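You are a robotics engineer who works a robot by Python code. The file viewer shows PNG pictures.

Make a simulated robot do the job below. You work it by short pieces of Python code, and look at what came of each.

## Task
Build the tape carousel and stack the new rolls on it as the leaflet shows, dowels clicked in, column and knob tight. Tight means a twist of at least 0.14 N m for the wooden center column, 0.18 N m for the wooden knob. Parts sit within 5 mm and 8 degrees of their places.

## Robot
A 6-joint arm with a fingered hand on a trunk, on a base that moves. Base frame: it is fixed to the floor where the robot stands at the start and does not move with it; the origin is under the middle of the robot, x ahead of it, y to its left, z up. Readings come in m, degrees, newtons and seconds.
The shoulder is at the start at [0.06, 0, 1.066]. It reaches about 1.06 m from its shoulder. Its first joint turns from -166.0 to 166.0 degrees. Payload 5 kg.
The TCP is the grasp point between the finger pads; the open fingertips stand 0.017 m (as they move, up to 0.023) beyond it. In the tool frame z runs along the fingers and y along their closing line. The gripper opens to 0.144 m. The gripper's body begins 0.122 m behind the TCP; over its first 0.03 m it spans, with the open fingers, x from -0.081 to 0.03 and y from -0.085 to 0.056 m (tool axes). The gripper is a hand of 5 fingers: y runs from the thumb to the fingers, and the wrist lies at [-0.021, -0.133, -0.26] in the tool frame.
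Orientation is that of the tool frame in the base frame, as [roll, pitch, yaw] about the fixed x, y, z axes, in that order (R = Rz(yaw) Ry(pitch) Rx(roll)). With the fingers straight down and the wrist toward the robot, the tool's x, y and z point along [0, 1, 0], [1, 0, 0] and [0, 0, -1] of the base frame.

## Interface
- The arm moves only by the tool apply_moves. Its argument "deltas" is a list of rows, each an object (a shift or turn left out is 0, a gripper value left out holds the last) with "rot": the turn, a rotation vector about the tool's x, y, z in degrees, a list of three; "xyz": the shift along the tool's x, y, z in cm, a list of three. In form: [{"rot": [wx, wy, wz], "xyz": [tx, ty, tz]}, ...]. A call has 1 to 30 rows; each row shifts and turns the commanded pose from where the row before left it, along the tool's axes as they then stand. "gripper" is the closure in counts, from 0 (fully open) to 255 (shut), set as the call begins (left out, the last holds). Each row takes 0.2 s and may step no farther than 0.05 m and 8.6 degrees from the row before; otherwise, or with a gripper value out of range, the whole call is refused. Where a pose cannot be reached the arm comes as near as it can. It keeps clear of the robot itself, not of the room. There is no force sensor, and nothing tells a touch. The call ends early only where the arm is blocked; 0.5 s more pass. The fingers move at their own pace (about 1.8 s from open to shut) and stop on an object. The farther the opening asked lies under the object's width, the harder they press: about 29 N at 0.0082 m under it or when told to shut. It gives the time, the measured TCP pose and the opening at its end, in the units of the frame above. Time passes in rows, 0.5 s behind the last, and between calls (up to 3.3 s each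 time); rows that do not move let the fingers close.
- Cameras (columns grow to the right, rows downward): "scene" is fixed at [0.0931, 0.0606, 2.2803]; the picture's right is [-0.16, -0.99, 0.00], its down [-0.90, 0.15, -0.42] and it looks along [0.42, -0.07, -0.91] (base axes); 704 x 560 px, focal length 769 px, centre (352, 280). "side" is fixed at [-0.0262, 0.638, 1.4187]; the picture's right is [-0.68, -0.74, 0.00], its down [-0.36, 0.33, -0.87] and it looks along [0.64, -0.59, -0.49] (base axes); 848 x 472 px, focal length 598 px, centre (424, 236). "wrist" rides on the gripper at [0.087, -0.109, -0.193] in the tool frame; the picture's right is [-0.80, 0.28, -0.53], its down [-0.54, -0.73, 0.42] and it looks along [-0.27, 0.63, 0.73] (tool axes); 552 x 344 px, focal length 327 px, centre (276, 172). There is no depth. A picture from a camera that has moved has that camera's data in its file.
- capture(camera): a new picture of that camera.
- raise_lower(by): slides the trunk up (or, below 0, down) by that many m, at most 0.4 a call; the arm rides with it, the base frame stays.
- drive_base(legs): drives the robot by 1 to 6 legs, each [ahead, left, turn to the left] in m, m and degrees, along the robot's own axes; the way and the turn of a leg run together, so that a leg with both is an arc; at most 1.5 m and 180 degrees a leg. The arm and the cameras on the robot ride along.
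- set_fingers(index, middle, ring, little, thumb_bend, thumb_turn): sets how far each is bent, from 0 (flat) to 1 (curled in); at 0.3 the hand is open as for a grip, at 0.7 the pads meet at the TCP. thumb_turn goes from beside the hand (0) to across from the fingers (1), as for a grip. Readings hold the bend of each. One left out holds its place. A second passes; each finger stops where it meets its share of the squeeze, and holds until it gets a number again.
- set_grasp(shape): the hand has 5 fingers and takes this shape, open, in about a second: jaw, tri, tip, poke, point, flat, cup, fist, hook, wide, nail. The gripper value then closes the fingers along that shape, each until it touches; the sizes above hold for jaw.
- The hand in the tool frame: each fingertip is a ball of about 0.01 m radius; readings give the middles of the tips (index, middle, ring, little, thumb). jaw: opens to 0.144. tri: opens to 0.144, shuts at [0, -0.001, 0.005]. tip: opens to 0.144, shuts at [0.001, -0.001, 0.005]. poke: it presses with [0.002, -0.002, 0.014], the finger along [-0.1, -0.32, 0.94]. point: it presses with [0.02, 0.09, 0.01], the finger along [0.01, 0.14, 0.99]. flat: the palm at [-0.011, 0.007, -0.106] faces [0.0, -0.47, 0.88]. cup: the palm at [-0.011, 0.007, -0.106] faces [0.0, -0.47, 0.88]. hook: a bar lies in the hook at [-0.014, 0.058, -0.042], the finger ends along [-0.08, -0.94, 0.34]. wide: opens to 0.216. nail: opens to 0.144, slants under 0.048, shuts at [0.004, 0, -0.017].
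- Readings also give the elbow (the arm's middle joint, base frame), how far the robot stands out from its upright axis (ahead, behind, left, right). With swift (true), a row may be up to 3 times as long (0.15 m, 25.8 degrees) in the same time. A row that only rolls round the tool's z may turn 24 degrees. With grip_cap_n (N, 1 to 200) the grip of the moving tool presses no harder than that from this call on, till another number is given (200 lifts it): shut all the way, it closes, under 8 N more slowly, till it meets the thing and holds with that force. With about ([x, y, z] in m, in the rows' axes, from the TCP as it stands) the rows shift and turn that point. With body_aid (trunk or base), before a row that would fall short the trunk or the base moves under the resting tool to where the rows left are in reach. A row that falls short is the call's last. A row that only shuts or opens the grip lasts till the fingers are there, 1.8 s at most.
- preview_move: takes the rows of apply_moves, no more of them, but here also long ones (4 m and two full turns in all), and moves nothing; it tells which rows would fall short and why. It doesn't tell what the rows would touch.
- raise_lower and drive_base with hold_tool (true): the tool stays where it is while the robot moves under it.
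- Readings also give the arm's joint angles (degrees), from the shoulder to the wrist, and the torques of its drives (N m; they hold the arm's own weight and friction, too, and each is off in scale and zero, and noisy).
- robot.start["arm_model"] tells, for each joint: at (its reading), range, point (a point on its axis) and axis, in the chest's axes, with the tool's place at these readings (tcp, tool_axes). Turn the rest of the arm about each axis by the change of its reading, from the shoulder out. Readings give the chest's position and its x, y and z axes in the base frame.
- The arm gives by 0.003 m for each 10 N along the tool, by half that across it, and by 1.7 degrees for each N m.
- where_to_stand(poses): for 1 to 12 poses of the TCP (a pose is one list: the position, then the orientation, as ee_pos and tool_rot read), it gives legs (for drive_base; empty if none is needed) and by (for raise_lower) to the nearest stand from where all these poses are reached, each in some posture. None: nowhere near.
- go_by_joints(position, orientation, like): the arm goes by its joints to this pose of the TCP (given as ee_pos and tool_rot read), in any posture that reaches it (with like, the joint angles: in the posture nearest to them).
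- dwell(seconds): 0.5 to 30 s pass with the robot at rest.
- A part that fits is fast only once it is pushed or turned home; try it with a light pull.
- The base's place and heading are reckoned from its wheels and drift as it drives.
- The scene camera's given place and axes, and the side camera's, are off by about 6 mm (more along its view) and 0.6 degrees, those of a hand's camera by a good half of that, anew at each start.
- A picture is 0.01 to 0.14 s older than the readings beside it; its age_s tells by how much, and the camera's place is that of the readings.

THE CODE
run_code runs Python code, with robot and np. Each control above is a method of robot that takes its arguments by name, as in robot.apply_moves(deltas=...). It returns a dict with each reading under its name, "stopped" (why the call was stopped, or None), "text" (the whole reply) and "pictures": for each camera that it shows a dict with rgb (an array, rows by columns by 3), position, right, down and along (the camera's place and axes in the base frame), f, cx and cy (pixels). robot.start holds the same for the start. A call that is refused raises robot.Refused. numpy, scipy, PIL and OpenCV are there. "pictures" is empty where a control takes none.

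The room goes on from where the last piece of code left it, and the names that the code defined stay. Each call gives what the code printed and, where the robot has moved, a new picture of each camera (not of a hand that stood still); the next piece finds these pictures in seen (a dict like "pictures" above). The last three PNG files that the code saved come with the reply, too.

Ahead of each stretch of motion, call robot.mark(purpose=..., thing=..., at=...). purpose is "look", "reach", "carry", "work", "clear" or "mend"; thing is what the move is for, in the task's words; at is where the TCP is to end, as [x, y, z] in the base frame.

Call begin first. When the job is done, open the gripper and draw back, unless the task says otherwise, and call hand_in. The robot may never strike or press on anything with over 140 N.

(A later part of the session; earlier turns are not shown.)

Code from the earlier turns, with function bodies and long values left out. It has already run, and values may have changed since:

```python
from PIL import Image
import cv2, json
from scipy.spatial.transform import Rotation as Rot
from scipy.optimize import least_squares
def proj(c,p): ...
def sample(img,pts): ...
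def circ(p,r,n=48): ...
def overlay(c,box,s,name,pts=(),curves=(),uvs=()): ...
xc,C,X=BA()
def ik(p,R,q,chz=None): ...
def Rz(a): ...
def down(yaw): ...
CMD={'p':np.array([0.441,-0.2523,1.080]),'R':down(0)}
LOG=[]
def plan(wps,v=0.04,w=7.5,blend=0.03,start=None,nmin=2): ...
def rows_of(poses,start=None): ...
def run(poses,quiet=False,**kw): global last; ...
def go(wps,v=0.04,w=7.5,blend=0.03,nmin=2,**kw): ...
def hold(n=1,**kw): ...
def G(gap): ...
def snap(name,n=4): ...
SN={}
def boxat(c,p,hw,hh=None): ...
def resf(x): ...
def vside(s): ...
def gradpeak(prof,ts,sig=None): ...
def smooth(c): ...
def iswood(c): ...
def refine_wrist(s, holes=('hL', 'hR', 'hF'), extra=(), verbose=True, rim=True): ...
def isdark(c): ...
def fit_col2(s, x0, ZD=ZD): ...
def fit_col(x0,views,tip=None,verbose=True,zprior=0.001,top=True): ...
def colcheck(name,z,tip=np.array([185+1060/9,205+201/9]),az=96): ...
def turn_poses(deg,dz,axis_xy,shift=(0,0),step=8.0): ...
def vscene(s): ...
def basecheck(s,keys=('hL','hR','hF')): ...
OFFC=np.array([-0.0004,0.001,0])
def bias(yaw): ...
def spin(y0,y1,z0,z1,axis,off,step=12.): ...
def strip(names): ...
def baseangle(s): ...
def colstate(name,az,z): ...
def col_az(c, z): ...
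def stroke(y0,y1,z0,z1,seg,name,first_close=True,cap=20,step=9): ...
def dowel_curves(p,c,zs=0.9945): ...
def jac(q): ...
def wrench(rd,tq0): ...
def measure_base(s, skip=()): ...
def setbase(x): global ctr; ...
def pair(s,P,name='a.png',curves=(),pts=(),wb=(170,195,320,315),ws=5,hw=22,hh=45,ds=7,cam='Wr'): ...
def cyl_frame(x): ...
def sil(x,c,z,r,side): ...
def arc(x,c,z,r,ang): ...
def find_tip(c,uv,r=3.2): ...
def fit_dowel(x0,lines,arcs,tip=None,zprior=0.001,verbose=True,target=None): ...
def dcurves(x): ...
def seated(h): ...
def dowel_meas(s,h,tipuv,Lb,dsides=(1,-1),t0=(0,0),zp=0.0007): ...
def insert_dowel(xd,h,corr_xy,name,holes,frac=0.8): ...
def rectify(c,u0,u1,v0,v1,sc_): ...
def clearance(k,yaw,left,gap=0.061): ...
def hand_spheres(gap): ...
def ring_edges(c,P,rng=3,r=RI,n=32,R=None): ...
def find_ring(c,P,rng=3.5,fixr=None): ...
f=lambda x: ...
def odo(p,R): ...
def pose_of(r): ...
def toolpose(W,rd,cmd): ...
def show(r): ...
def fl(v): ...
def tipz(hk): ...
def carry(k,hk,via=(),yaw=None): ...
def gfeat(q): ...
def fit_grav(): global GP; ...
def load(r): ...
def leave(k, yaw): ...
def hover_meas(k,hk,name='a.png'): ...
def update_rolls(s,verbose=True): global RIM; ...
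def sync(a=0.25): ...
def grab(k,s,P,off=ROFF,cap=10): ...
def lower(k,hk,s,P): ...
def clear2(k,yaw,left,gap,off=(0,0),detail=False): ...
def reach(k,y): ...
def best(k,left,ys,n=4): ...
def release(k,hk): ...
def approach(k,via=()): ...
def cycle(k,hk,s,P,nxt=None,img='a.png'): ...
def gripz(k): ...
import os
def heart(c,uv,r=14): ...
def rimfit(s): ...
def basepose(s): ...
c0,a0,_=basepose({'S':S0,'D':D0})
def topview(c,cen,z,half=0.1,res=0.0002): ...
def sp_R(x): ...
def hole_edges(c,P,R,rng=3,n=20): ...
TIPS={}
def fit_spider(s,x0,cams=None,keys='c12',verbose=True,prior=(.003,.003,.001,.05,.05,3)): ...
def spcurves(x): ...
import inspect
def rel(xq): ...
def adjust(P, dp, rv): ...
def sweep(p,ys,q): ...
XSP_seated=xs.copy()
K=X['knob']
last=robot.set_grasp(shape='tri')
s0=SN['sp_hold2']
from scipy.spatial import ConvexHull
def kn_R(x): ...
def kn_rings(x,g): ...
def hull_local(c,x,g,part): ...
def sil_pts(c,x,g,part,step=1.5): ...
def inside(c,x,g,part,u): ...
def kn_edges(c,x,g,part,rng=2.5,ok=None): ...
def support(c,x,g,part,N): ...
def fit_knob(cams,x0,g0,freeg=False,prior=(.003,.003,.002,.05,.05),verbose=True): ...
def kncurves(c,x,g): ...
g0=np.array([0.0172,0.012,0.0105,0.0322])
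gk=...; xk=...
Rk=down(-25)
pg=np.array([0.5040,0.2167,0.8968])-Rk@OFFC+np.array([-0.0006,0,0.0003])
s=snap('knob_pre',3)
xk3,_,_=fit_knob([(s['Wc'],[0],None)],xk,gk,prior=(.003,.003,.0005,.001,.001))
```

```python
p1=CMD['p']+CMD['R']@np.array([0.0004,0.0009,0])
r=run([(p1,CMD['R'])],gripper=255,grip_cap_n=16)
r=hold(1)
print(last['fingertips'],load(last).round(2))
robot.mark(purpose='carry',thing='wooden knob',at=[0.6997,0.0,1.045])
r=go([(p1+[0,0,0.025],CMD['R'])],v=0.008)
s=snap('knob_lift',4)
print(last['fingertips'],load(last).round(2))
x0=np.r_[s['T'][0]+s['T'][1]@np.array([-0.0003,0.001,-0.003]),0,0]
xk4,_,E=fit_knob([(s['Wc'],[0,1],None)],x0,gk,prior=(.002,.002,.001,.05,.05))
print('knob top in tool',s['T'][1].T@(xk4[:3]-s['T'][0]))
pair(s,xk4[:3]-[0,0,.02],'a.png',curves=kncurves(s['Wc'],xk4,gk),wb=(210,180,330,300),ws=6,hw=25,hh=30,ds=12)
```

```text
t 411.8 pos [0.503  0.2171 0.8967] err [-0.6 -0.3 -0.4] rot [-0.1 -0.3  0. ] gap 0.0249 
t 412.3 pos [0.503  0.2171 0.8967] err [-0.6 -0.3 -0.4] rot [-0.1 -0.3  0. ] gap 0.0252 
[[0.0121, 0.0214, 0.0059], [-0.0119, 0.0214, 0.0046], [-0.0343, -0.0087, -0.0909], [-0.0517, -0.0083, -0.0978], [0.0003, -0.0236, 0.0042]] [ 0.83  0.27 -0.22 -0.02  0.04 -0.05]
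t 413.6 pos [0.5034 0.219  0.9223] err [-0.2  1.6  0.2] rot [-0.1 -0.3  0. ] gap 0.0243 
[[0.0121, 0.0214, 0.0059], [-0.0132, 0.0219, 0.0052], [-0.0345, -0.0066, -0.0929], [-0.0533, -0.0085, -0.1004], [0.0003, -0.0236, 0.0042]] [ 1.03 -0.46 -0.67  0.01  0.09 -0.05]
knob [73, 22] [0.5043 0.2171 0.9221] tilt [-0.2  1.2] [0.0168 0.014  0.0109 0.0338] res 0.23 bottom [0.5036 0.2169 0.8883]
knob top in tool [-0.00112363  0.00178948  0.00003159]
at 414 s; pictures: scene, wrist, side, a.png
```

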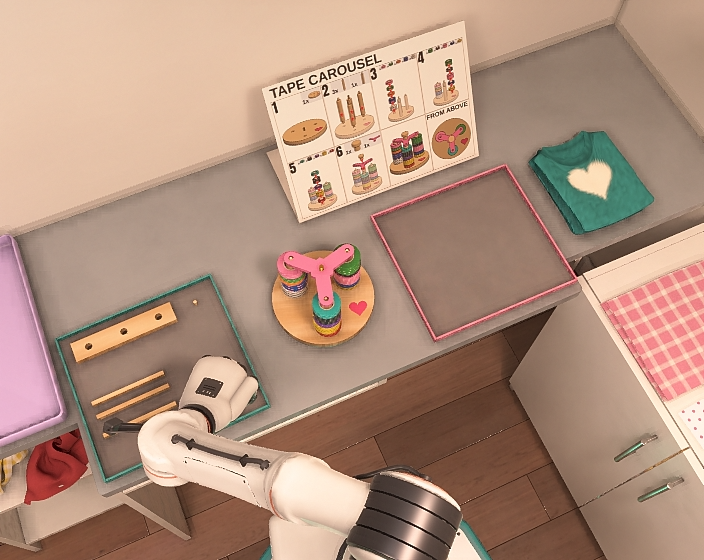

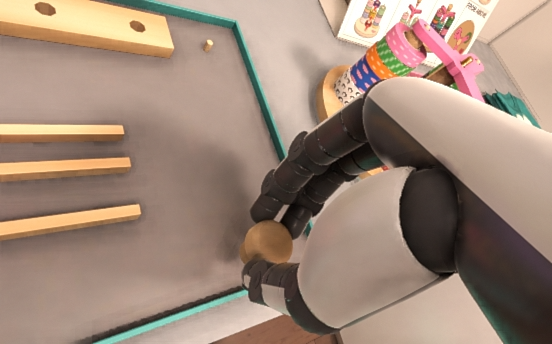

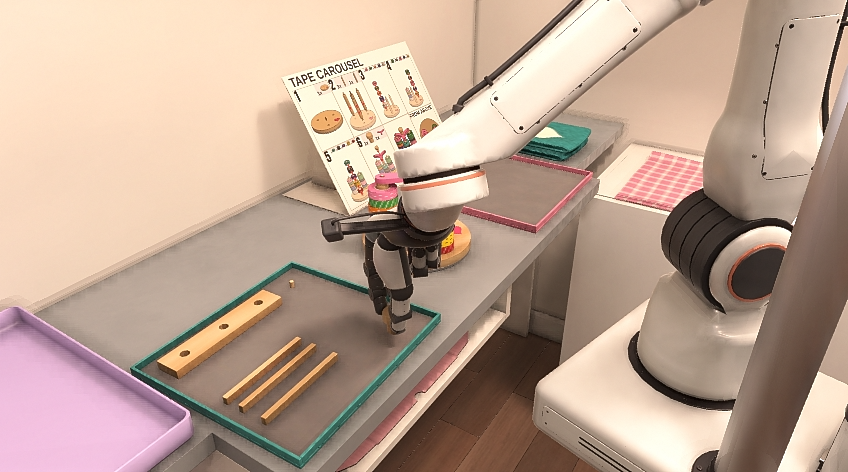

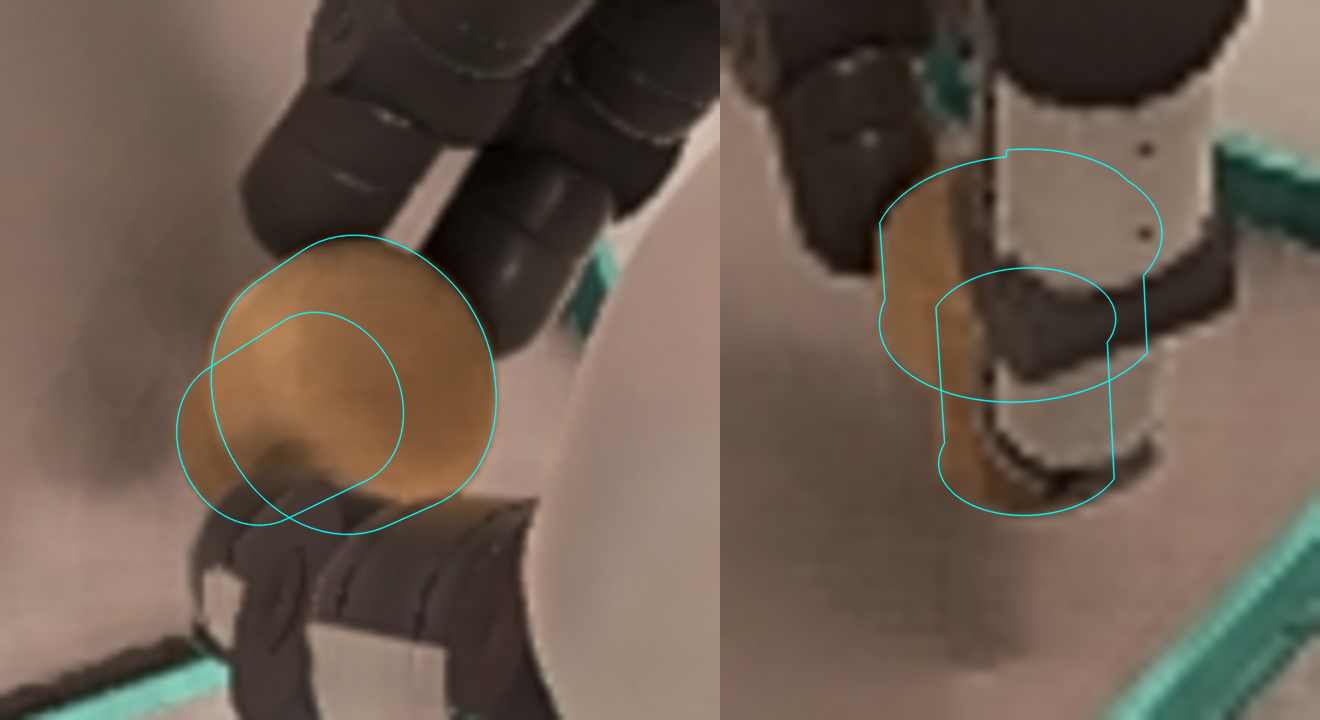

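```python
OFFK=np.array([-0.0004,0.001,0.0])
Y0=105
Rt=down(Y0)
pt=np.array([0.7001,0.0002,1.055])-Rt@OFFK
poses=plan([((0.52,0.20,1.03),down(-15)),((0.62,0.09,1.09),down(35)),((pt[0],pt[1],1.085),Rt),(pt,Rt)],v=0.035,w=7,blend=0.02)
q=last['joint angles']
for p,R in poses[::3]+poses[-1:]:
    q,e=ik(p,R,q);print(p.round(3),np.round(q),round(e,4))
r=run(poses)
s=snap('knob_hover2',5)
refine_wrist(s,holes=())
x0=np.r_[s['Tr'][0]+s['Tr'][1]@np.array([-0.0005,0.001,-0.002]),0,0]
xk5,_,E=fit_knob([(s['Wr'],[0,1],None),(vside(s),[0,1],None)],x0,gk,prior=(.002,.002,.002,.05,.05))
print('knob top in tool',s['Tr'][1].T@(xk5[:3]-s['Tr'][0]))
pair(s,xk5[:3]-[0,0,.03],'a.png',curves=kncurves(s['Wr'],xk5,gk)+spcurves(XSP_seated),pts=[TIPS['c']],wb=(130,130,330,320),ws=4,hw=25,hh=28,ds=14)
```

```text
[0.506 0.215 0.935] [-56.  -7.   0. 136. -64.  63.  92.] 0.0
[0.522 0.198 1.027] [-50. -19.   0. 132. -59.  66.  66.] 0.0
[0.562 0.154 1.055] [-31. -25.   0. 133. -35.  47.  26.] 0.0
[0.603 0.109 1.08 ] [-11. -21.   0. 126.   2.  46. -36.] 0.0
[0.633 0.075 1.089] [  1. -11.   0. 117.  17.  62. -80.] 0.0
[0.657 0.048 1.088] [   7.   -0.    0.  106.   16.   80. -110.] 0.0
[0.68  0.022 1.086] [   9.   12.    0.   92.    6.  100. -134.] 0.0
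[ 0.7   -0.001  1.069] [   9.   22.    0.   80.   -5.  115. -155.] 0.0
[ 0.7   -0.001  1.055] [   9.   23.    0.   82.   -4.  113. -155.] 0.0
t 419.3 pos [ 0.6998 -0.0024  1.0543] err [-0.2 -1.6 -0.7] rot [-0.2 -0.1  0.1] gap 0.0242 
refine 25 [-1.03  0.73  0.34] [0.05 0.05 0.  ] med res 0.07 tool [ 0.6989 -0.0006  1.0547]
knob [70, 16, 17, 19] [0.6994 0.0009 1.0551] tilt [-1.7 -1.1] [0.0168 0.014  0.0109 0.0338] res 0.25 bottom [ 0.7001 -0.0001  1.0213]
knob top in tool [-0.00087372  0.00133814 -0.00033707]
at 419 s; pictures: scene, wrist, side, a.png
```

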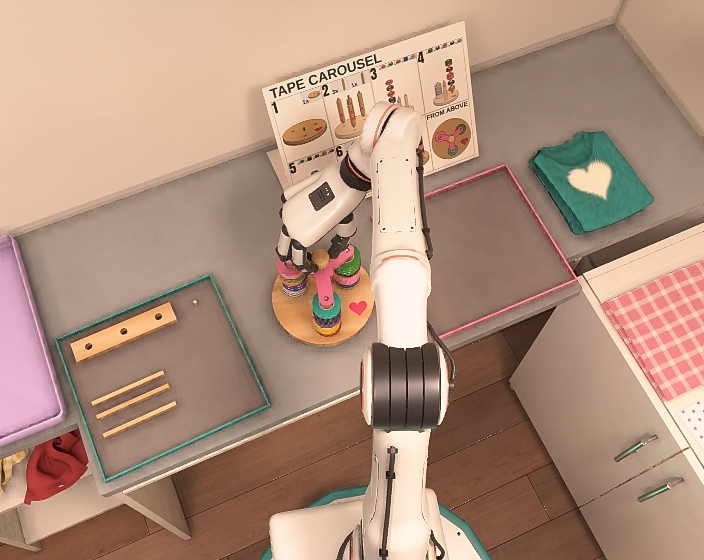

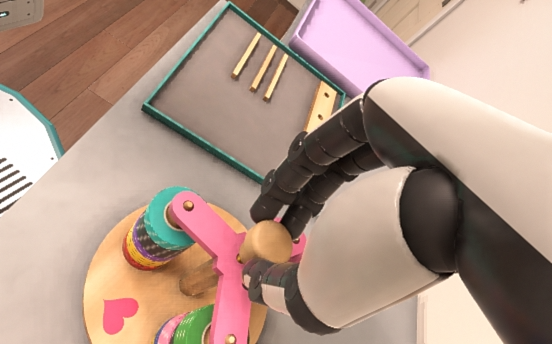

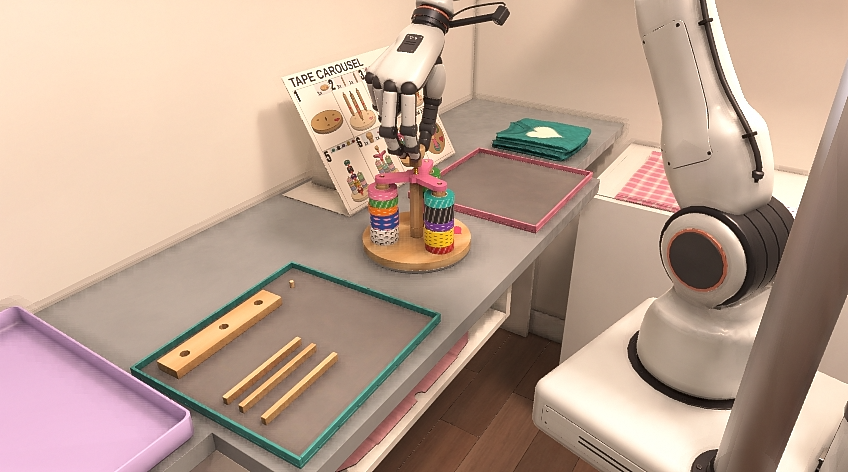

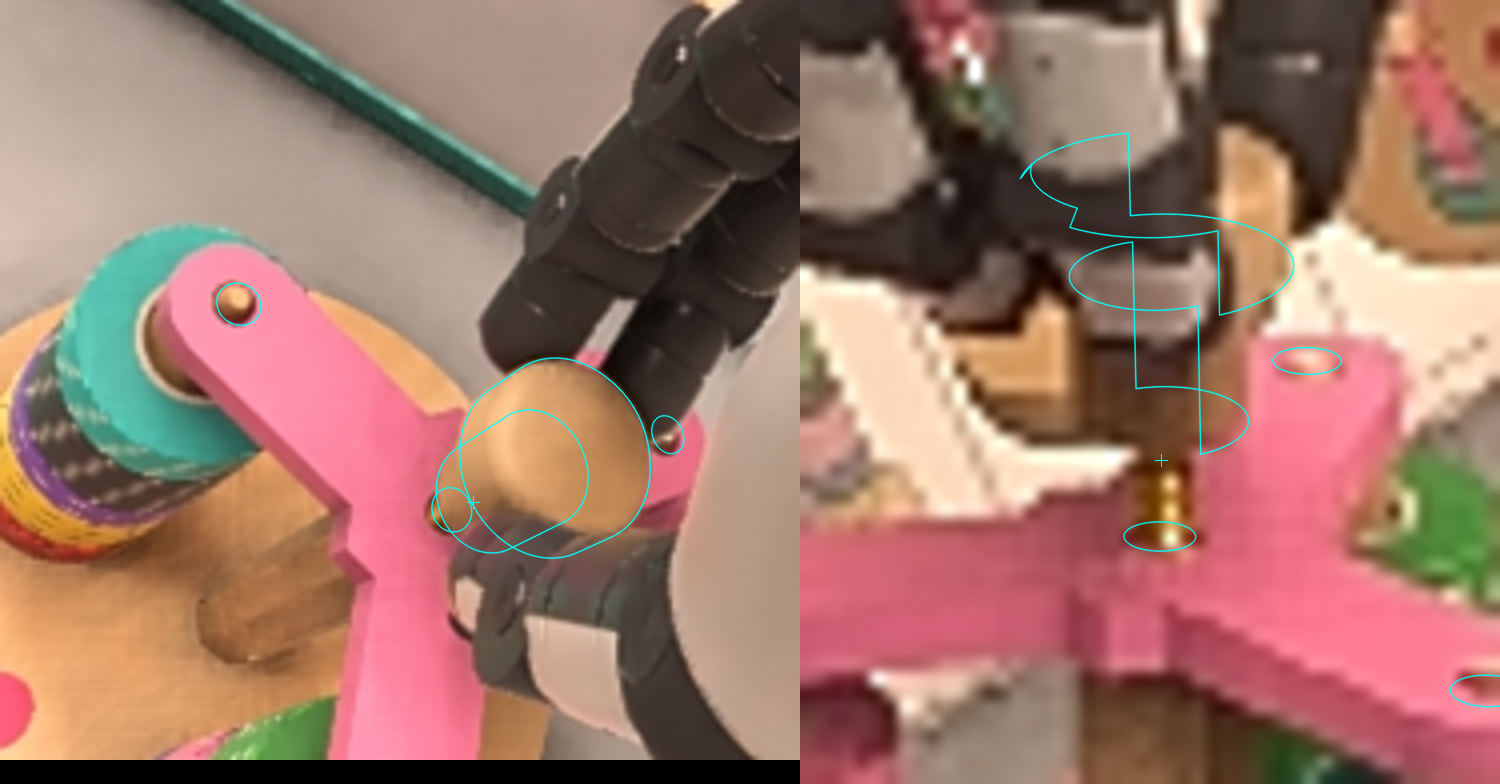

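```python
sl=SN['knob_lift']
xsn=fit_spider(s,np.r_[0.6997,0.0003,1.0055,0,0,179.5],[(s['Wr'],'32'),(vside(s),'c123'),(vscene(sl),'c123')],prior=(.003,.003,.001,.02,.02,3))
xk6,_,E=fit_knob([(s['Wr'],[0,1],None),(vside(s),[0,1],None),(vscene(s),[0],None)],xk5,gk,prior=(.002,.002,.002,.05,.05))
def kc(x): a,b=kn_rings(x,gk);return [a[0],a[2],b[1]]
stud=[circ([TIPS['c'][0],TIPS['c'][1],z],0.003) for z in (1.0055,1.016)]
overlay(vside(s),boxat(C['D'],np.array([0.7,0,1.025]),16,20),22,'_a.png',curves=kc(xk6)+stud)
overlay(vscene(s),boxat(C['S'],np.array([0.7,0,1.035]),20,20),22,'_b.png',curves=kc(xk6)+stud)
A=np.array(Image.open('_a.png'));B=np.array(Image.open('_b.png'));os.remove('_a.png') if 'os' in globals() else None
import os
for f_ in ('_a.png','_b.png'):
    if os.path.exists(f_):os.remove(f_)
h=min(len(A),len(B));Image.fromarray(np.hstack([A[:h],B[:h]])).save('a.png')
overlay(s['Wr'],(215,200,315,300),9,'b.png',curves=kc(xk6)+stud+spcurves(xsn))
overlay(vscene(sl),boxat(C['S'],np.array([0.7,0,1.01]),12,12),30,'c.png',curves=stud+spcurves(xsn))
```

```text
spider 79 [ 0.6992 -0.0008  1.0059] tilt [-1.26  0.18] az 179.36 res 0.28
knob [70, 15, 18, 19, 31] [0.6994 0.0011 1.0549] tilt [-2.  -1.3] [0.0168 0.014  0.0109 0.0338] res 0.34 bottom [ 0.7002 -0.0001  1.0211]
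at 419 s; pictures: a.png, b.png, c.png
```

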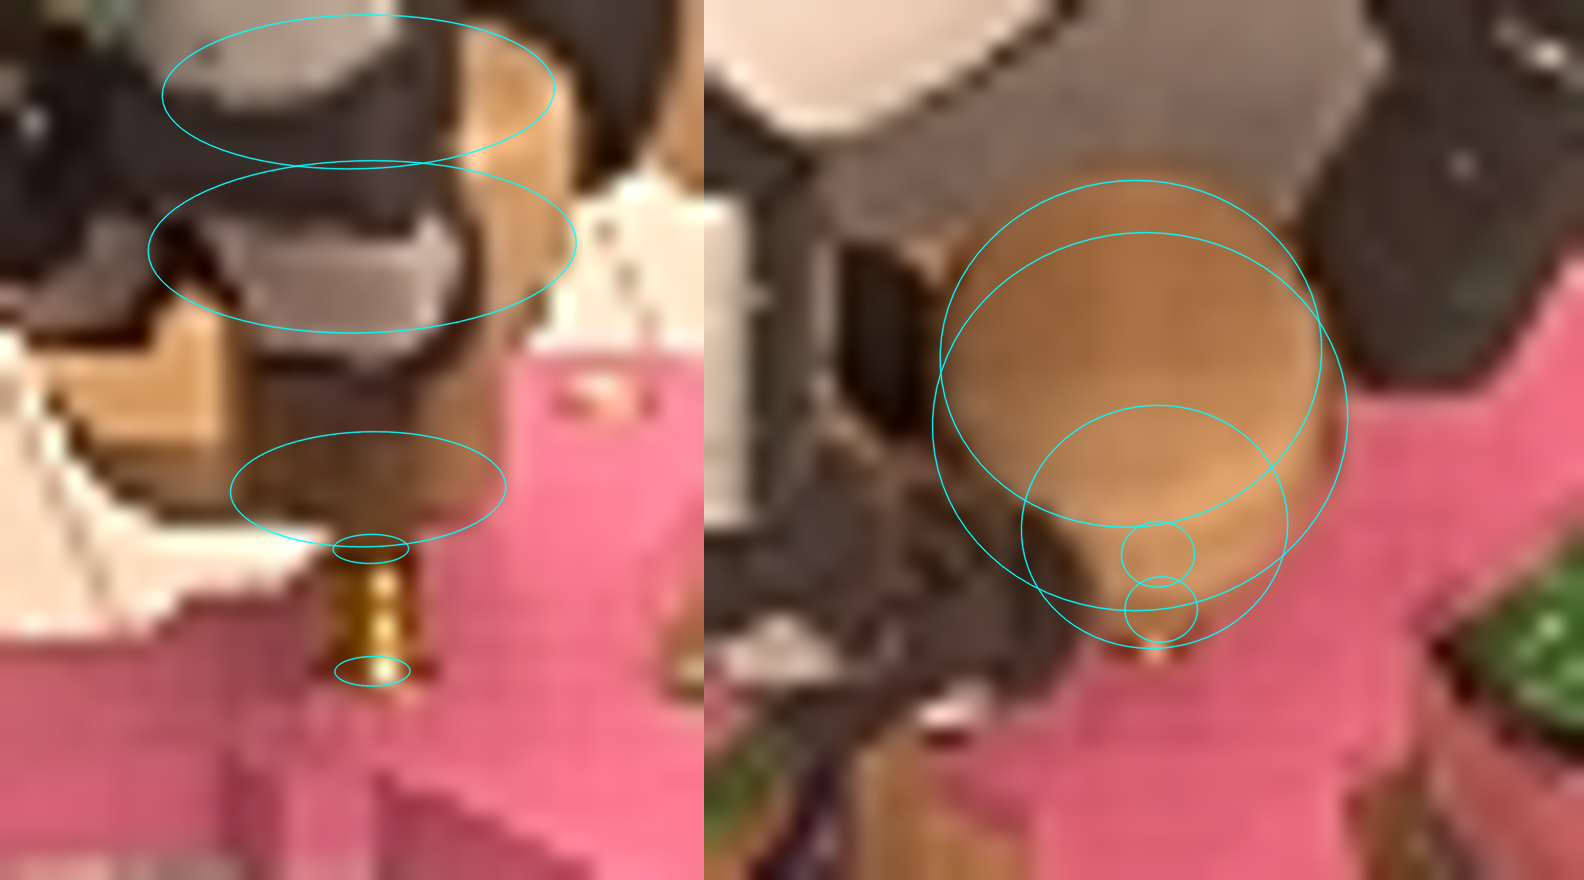

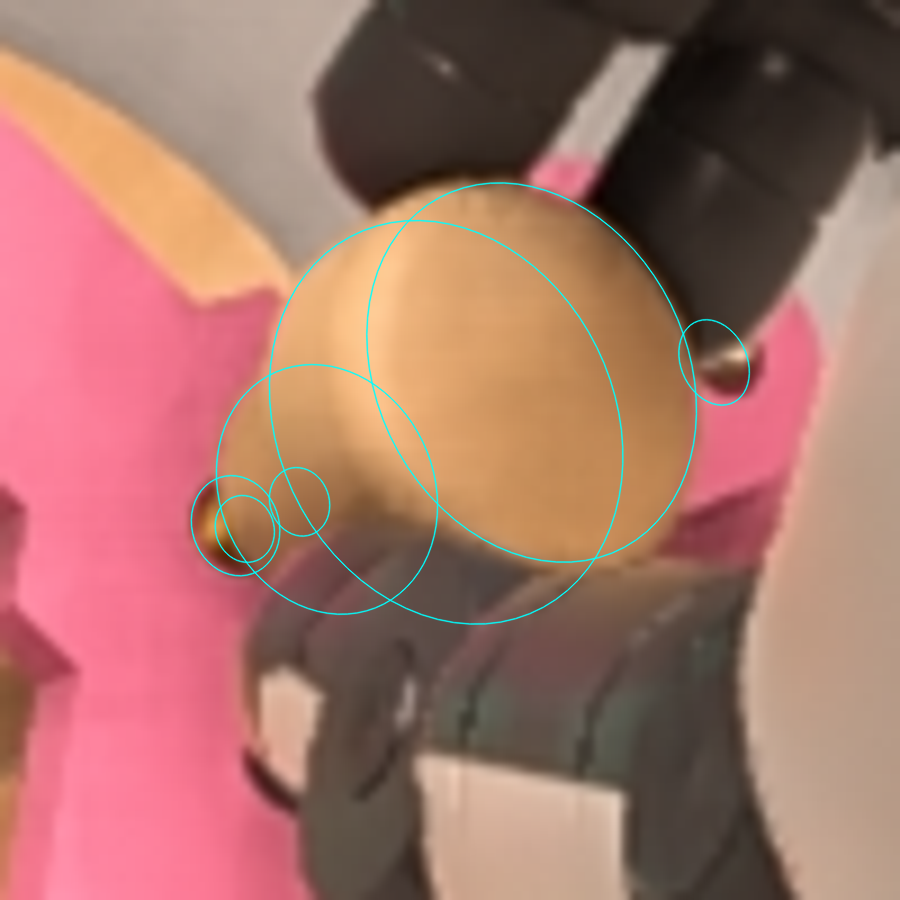

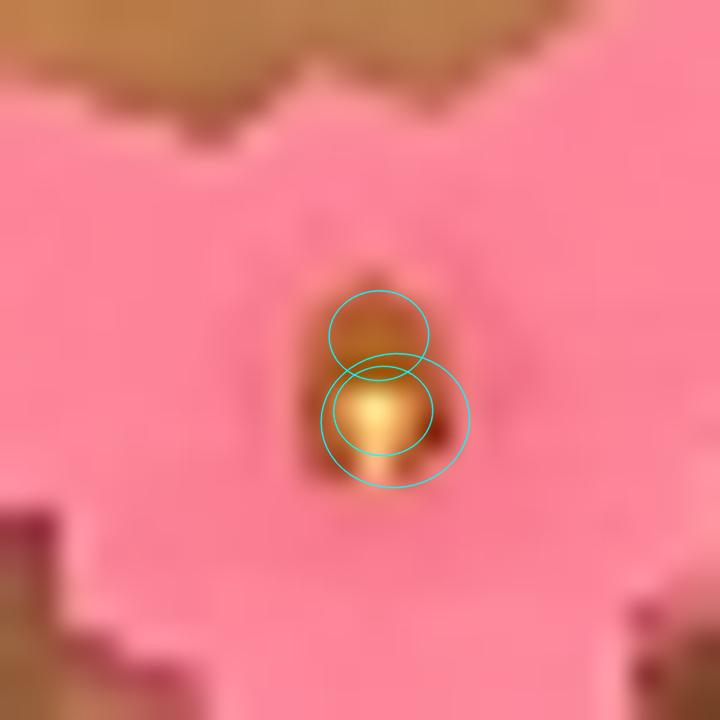

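```python
xk7,_,E=fit_knob([(s['Wr'],[0,1],None),(vside(s),[0,1],None),(vscene(s),[0],None)],np.r_[xk5[:3],0,0],gk,prior=(.002,.002,.002,.005,.005))
L0=load(last);print(L0.round(2))
p0=CMD['p'].copy()
pa=p0+np.array([-0.0001,-0.0002,0])
r=run([(pa+[0,0,-d],CMD['R']) for d in (0.0015,0.0035,0.0055,0.007,0.0085)])
s=snap('knob_low1',5)
refine_wrist(s,holes=())
x0=np.r_[s['Tr'][0]+s['Tr'][1]@np.array([-0.0008,0.0013,-0.0005]),0,0]
xk8,_,E=fit_knob([(s['Wr'],[0,1],None),(vside(s),[0,1],None),(vscene(s),[0],None)],x0,gk,prior=(.002,.002,.002,.03,.03))
print('knob top in tool',s['Tr'][1].T@(xk8[:3]-s['Tr'][0]),load(last).round(2),last['fingertips'])
pair(s,np.array([0.7,0,1.022]),'a.png',curves=kc(xk8)+stud,wb=(215,200,315,300),ws=7,hw=18,hh=20,ds=18)
```

```text
knob [70, 16, 17, 19, 30] [0.6995 0.0008 1.055 ] tilt [-0.9 -0.8] [0.0168 0.014  0.0109 0.0338] res 0.31 bottom [0.7    0.0003 1.0211]
[ 0.38  0.23 -0.12 -0.05 -0.01 -0.11]
t 420.7 pos [ 0.7    -0.0009  1.0479] err [0.1 0.1 1.4] rot [-0. -0.  0.] gap 0.0237 
refine 23 [-1.04 -0.01 -0.06] [-0.01  0.05  0.  ] med res 0.07 tool [ 0.6986 -0.001   1.0468]
knob [66, 17, 18, 18, 30] [0.699  0.0005 1.0468] tilt [-0.9 -1.3] [0.0168 0.014  0.0109 0.0338] res 0.32 bottom [ 0.6998 -0.0001  1.013 ]
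knob top in tool [-0.00075601  0.00133867  0.00005543] [-0.3  -0.31  0.04 -0.04  0.04 -0.01] [[0.013, 0.0205, 0.0065], [-0.0132, 0.0219, 0.0052], [-0.0361, -0.0061, -0.0935], [-0.0533, -0.0085, -0.1004], [0.0008, -0.0244, 0.0043]]
at 421 s; pictures: scene, wrist, side, a.png
```

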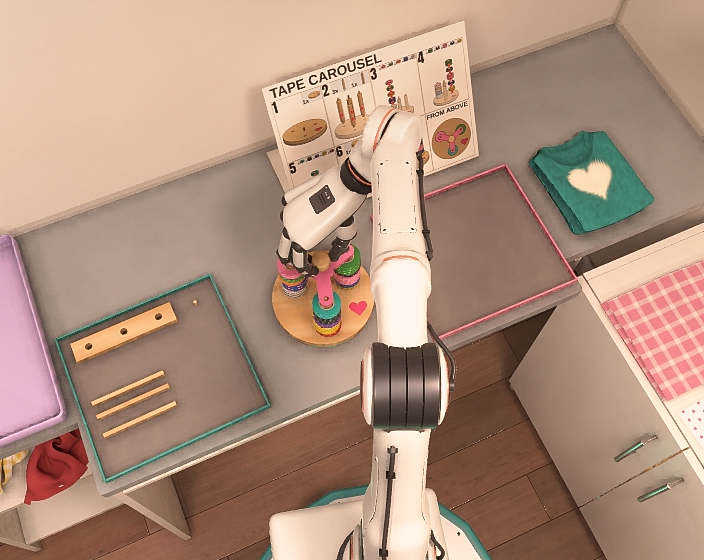

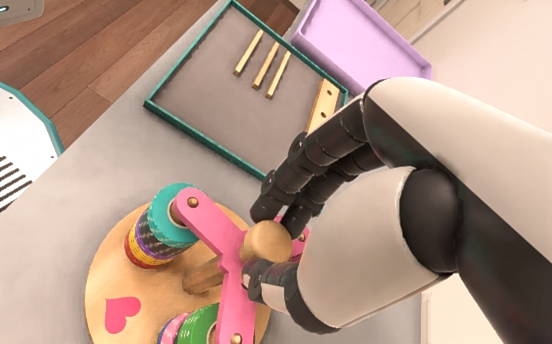

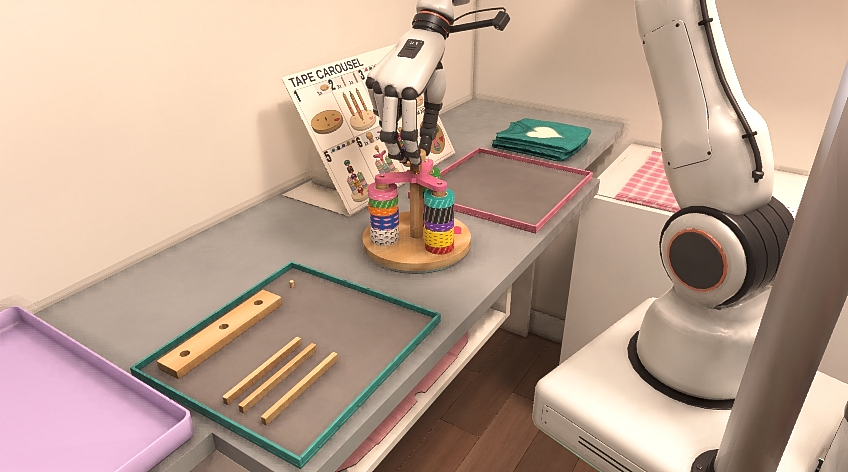

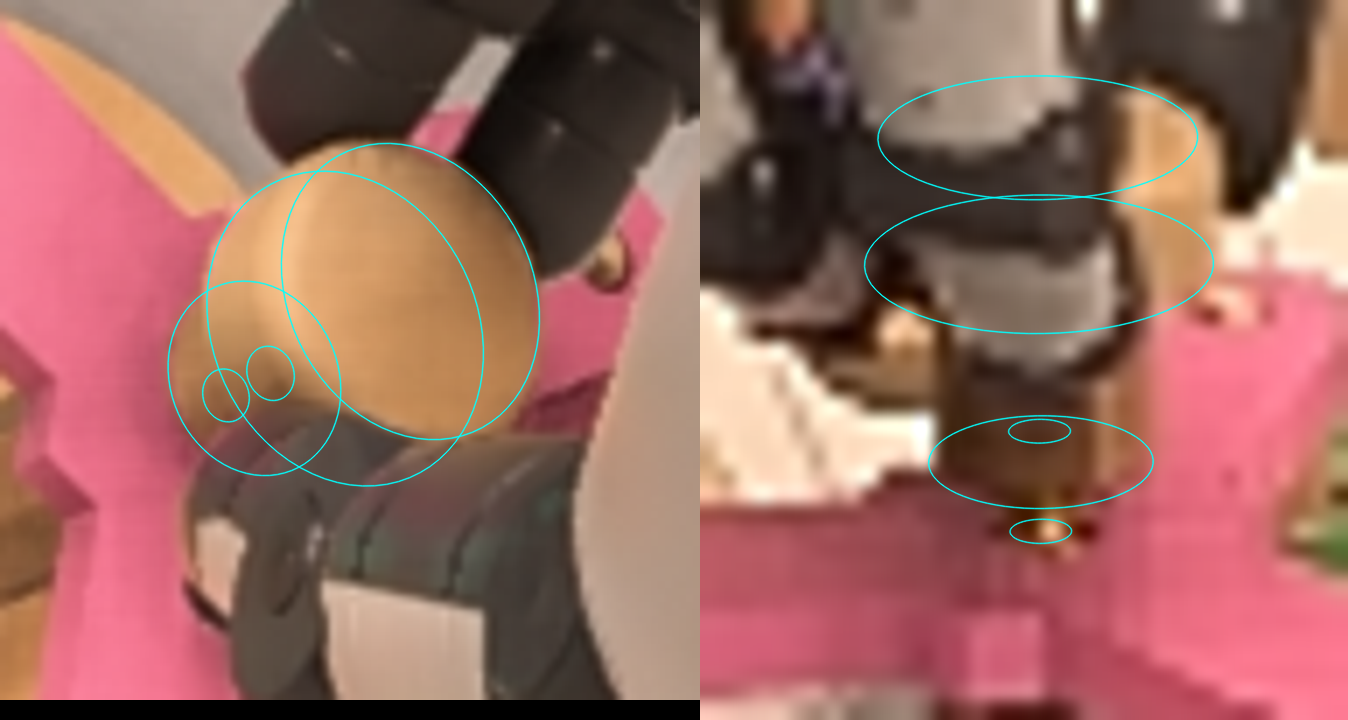

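```python
p0=CMD['p'].copy()
r=run([(p0+[0,0,-d],CMD['R']) for d in (0.0015,0.003,0.0042,0.005)])
s=snap('knob_low2',5)
refine_wrist(s,holes=())
x0=np.r_[s['Tr'][0]+s['Tr'][1]@np.array([-0.0008,0.0013,-0.0005]),0,0]
xk8,_,E=fit_knob([(s['Wr'],[0,1],None),(vside(s),[0,1],None),(vscene(s),[0],None)],x0,gk,prior=(.002,.002,.002,.03,.03))
print('knob top in tool',s['Tr'][1].T@(xk8[:3]-s['Tr'][0]),load(last).round(2),last['fingertips'],CMD['p'])
pair(s,np.array([0.7,0,1.022]),'a.png',curves=kc(xk8)+stud,wb=(215,200,315,300),ws=7,hw=18,hh=20,ds=18)
```

```text
t 421.5 pos [ 0.7005 -0.001   1.0442] err [0.6 0.  2.7] rot [-0. -0.  0.] gap 0.023 
refine 25 [-0.74  0.33  0.25] [0.03 0.04 0.  ] med res 0.06 tool [ 0.699  -0.0006  1.0435]
knob [62, 16, 17, 19, 27] [ 0.6997 -0.      1.044 ] tilt [-1.1 -0.9] [0.0168 0.014  0.0109 0.0338] res 0.29 bottom [ 0.7003 -0.0007  1.0102]
knob top in tool [-0.00078166  0.00039338 -0.0005995 ] [-0.43  1.48 -3.91 -0.01  0.02 -0.04] [[0.013, 0.0205, 0.0065], [-0.0125, 0.0206, 0.0049], [-0.0361, -0.0061, -0.0935], [-0.0533, -0.0085, -0.1004], [0.0008, -0.0244, 0.0043]] [ 0.69987245 -0.00106945  1.0415    ]
at 422 s; pictures: scene, wrist, side, a.png
```

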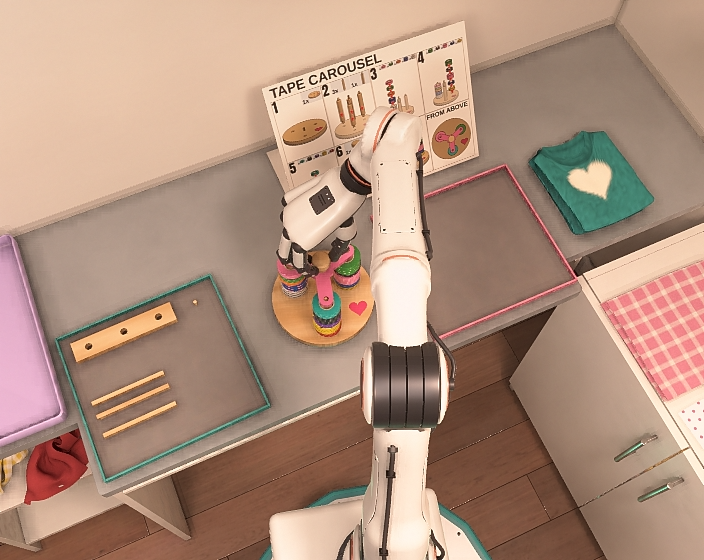

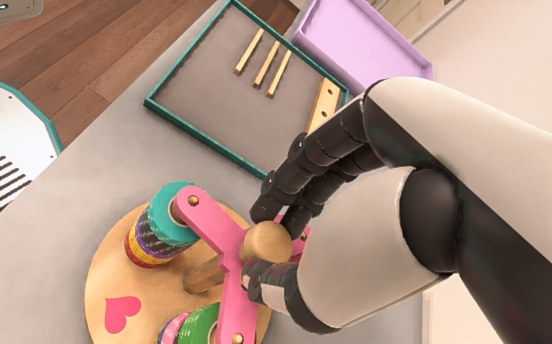

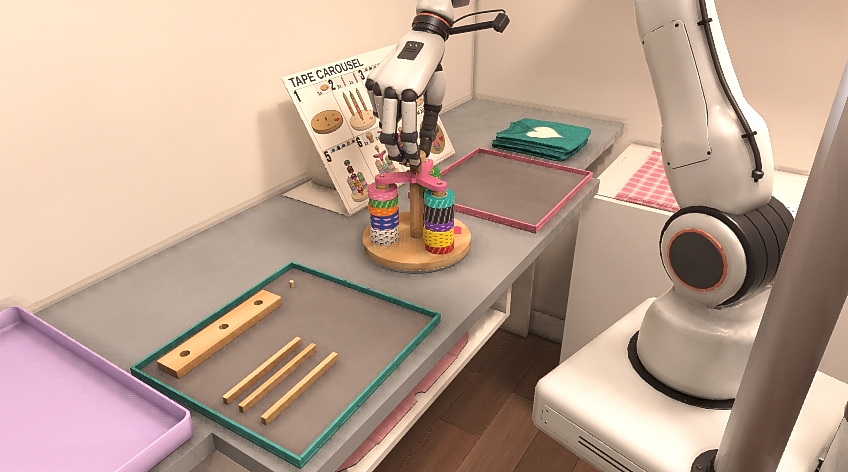

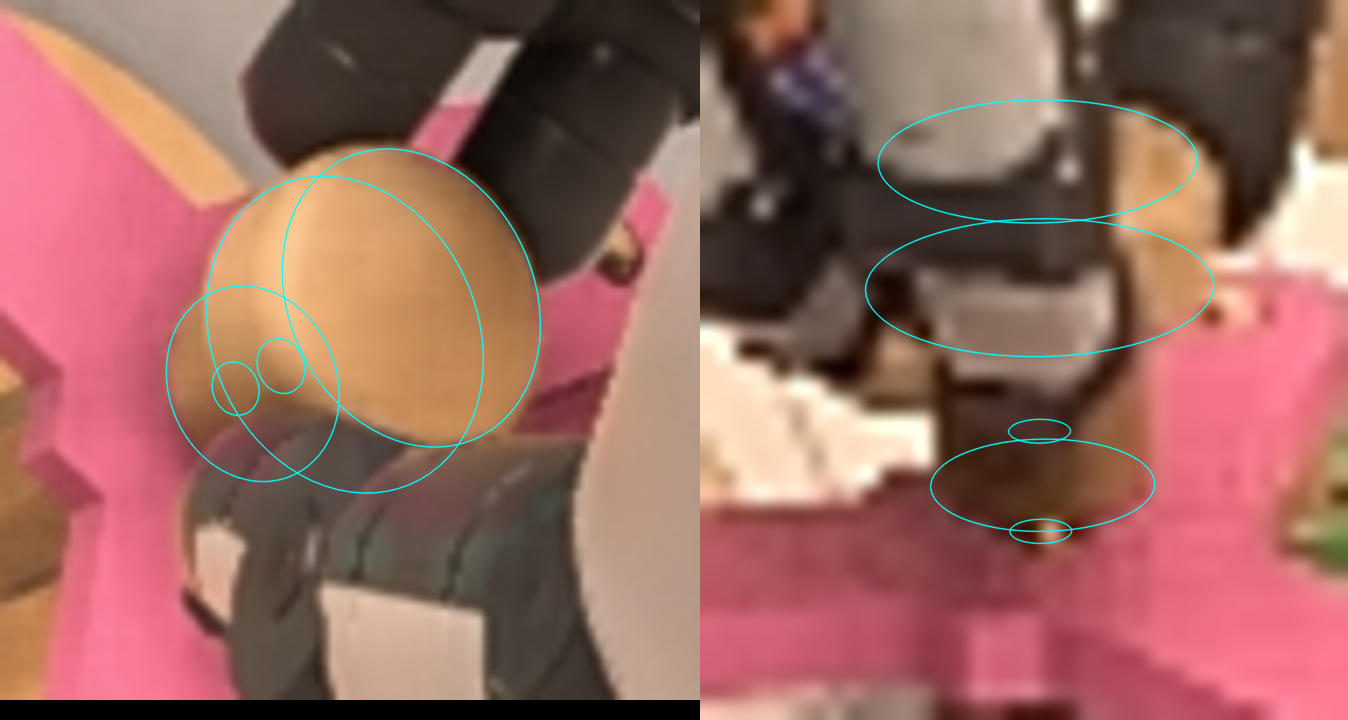

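```python
import types
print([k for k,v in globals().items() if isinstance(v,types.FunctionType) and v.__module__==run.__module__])
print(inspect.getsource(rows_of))
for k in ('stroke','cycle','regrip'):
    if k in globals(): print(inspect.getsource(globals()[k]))
yw=lambda R:np.degrees(np.arctan2(R[1,1],R[0,1]))
for i,(p,R,rd) in enumerate(LOG[:60]):
    if abs(p[0]-0.7)<0.006 and abs(p[1])<0.006: print(i,rd['time_s'],p.round(4),round(yw(R)),rd['finger_gap'],rd['joint torques'][-1],rd['fingertips'][4],rd['fingertips'][0],rd['fingertips'][1])
```

```text
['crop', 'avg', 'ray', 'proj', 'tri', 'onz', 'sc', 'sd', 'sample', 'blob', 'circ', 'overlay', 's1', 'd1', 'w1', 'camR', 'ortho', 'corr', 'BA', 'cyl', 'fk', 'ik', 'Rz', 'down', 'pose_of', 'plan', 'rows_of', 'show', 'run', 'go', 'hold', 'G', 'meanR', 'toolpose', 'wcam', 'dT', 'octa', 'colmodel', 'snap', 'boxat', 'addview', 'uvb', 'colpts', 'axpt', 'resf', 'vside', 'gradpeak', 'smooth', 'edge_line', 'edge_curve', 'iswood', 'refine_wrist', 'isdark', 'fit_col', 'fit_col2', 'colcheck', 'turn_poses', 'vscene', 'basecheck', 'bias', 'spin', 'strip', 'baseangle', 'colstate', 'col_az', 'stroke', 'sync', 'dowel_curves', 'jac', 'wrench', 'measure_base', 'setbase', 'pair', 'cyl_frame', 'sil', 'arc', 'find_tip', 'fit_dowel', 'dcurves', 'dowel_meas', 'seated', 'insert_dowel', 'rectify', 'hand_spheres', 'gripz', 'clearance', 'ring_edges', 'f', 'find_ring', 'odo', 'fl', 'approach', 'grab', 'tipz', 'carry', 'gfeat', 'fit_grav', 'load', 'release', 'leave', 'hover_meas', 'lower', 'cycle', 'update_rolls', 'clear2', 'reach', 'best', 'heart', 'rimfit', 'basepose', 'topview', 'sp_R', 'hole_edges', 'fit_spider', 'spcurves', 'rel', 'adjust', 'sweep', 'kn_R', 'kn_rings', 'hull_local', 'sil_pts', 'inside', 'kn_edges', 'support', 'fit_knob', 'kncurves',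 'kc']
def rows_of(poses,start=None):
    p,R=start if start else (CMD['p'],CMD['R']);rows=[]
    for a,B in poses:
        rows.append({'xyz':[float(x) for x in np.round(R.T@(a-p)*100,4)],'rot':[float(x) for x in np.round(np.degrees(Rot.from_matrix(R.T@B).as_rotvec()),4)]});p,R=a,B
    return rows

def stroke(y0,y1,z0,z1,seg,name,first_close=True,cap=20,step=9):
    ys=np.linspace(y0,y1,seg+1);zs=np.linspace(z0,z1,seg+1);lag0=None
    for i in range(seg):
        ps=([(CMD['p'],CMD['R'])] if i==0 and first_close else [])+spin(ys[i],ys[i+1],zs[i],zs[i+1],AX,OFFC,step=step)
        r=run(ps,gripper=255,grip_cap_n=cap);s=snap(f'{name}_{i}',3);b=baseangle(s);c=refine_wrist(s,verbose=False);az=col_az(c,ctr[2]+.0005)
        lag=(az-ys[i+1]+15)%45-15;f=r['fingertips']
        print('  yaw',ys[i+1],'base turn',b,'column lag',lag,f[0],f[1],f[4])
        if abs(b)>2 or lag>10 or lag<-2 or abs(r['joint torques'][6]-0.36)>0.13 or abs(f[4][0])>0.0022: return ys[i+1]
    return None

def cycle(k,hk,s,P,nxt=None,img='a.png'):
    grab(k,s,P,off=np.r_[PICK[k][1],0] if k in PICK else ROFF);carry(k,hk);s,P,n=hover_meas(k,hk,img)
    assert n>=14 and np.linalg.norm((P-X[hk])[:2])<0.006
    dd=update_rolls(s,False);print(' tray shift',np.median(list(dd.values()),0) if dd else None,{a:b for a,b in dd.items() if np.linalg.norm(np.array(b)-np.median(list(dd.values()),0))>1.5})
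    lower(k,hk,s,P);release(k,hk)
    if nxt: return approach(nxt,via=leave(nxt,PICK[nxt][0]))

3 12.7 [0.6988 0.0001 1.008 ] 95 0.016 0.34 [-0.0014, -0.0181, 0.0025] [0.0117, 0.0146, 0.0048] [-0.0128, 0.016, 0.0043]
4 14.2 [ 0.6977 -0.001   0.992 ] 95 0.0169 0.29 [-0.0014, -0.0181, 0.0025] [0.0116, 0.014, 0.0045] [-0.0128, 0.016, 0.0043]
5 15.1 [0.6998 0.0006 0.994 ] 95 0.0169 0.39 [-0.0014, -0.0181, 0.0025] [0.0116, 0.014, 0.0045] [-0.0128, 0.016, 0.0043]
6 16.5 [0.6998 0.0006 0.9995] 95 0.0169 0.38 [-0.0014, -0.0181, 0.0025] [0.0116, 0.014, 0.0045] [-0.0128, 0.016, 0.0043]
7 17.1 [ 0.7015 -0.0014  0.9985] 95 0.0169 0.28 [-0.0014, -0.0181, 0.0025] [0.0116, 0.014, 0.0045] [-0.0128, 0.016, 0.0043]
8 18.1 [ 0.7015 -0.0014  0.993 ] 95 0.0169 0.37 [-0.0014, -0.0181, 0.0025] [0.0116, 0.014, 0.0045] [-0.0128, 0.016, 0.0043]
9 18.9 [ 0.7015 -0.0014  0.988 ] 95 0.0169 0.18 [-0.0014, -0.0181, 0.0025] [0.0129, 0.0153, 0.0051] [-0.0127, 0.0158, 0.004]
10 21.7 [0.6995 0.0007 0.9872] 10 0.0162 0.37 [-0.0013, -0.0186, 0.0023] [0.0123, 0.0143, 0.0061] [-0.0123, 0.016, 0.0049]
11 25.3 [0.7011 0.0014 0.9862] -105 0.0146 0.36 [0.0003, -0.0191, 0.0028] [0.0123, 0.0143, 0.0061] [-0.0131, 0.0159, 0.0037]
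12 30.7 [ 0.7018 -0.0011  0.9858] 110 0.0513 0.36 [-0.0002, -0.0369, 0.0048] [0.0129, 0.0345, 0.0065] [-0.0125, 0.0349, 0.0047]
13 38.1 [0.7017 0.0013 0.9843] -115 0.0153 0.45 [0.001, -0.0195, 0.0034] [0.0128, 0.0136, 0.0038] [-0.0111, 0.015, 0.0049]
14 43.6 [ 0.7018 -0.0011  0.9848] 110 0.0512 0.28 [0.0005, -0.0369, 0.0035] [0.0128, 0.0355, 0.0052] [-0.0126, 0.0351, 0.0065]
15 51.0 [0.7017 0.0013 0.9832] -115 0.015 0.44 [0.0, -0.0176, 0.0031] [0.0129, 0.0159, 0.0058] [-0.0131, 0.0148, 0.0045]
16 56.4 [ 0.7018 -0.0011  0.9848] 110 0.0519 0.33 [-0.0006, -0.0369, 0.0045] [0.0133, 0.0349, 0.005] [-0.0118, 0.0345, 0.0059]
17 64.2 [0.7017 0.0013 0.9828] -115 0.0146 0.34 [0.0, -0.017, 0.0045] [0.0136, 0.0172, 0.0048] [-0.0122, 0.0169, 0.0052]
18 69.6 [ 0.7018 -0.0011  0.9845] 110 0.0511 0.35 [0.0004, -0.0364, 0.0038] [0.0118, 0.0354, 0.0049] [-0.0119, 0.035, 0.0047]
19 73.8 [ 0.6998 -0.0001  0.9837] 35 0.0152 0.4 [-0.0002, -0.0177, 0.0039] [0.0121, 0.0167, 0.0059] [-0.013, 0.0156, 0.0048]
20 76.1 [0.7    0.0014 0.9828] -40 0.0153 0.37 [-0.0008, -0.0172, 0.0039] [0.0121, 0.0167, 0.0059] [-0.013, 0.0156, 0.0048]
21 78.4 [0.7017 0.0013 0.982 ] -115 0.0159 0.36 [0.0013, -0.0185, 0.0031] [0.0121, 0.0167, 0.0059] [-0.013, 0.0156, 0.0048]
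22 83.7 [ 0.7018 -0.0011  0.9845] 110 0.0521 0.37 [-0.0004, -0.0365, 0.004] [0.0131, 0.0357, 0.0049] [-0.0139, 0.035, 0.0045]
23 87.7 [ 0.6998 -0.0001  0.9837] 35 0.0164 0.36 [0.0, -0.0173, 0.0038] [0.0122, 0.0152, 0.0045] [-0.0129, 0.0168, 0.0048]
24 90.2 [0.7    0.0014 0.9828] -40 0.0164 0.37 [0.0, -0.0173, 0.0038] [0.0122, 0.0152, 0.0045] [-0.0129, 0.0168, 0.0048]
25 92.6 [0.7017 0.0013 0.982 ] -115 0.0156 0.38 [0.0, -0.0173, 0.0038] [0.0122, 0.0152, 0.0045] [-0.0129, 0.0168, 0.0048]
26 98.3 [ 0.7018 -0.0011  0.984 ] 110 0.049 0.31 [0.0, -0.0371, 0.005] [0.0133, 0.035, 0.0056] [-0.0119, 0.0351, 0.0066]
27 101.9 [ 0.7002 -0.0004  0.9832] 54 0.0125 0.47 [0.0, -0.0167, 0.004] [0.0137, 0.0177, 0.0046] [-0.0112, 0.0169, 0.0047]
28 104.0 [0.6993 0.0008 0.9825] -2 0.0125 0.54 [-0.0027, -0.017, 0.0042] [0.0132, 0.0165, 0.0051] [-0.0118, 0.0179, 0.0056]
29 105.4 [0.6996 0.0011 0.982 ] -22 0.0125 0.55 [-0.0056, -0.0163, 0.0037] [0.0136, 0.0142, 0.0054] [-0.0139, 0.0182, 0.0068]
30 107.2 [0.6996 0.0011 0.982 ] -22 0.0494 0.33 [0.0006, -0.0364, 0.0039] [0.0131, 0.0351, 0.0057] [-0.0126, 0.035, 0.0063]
at 422 s; pictures: none, as the robot has not moved
```

```python
def bias(yaw): return np.zeros(2)
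AXK=np.array([0.7001,-0.0001])
OFFK=np.array([-0.0006,0.0008,0.0])
def kstate(name,img=None,ztop=None):
    s=snap(name,4);refine_wrist(s,holes=(),verbose=False)
    zt=ztop if ztop else s['Tr'][0][2]+0.0005
    # knob held on the stud's axis: height from the wrist picture
    xq,_,E=fit_knob([(s['Wr'],[0,1],None),(vside(s),[0,1],None)],np.r_[0.6998,0,zt,0,0],gk,prior=(.001,.001,.002,.01,.01))
    f=last['fingertips'];print('  tool',s['Tr'][0].round(4),'load',load(last).round(2),'t7',last['joint torques'][6],'tips',f[0],f[1],f[4])
    try:
        c,a,n=basepose(s);print('  base',np.round((c-c0)*1000,1),round(a-a0,2),n)
    except Exception as e: print('  base n/a',e)
    if img: pair(s,np.array([0.7,0,1.022]),img,curves=kc(xq),wb=(200,185,330,315),ws=5,hw=30,hh=24,ds=13)
    return s,xq
robot.mark(purpose='work',thing='wooden knob',at=[0.70,0.0,1.04])
r=run(spin(105,-115,1.0418,1.0412,AXK,OFFK,step=8.5),gripper=255,grip_cap_n=16)
s,xq=kstate('k1','a.png')
```

```text
t 427.5 pos [ 0.7021 -0.001   1.0435] err [ 1.1 -1.4  2.3] rot [-0.4 -0.3  0. ] gap 0.0232 
knob [64, 17, 25, 18] [0.6999 0.0001 1.0439] tilt [-0.2  0.6] [0.0168 0.014  0.0109 0.0338] res 0.31 bottom [0.6995 0.     1.01  ]
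  tool [0.7    0.0005 1.0424] load [-3.06  2.5  -2.32 -0.01 -0.05 -0.05] t7 0.17 tips [0.0124, 0.0206, 0.0061] [-0.0128, 0.0221, 0.0047] [0.0008, -0.0244, 0.0043]
  base [0.2 0.2] 0.24 64
at 427 s; pictures: scene, wrist, side, a.png
```

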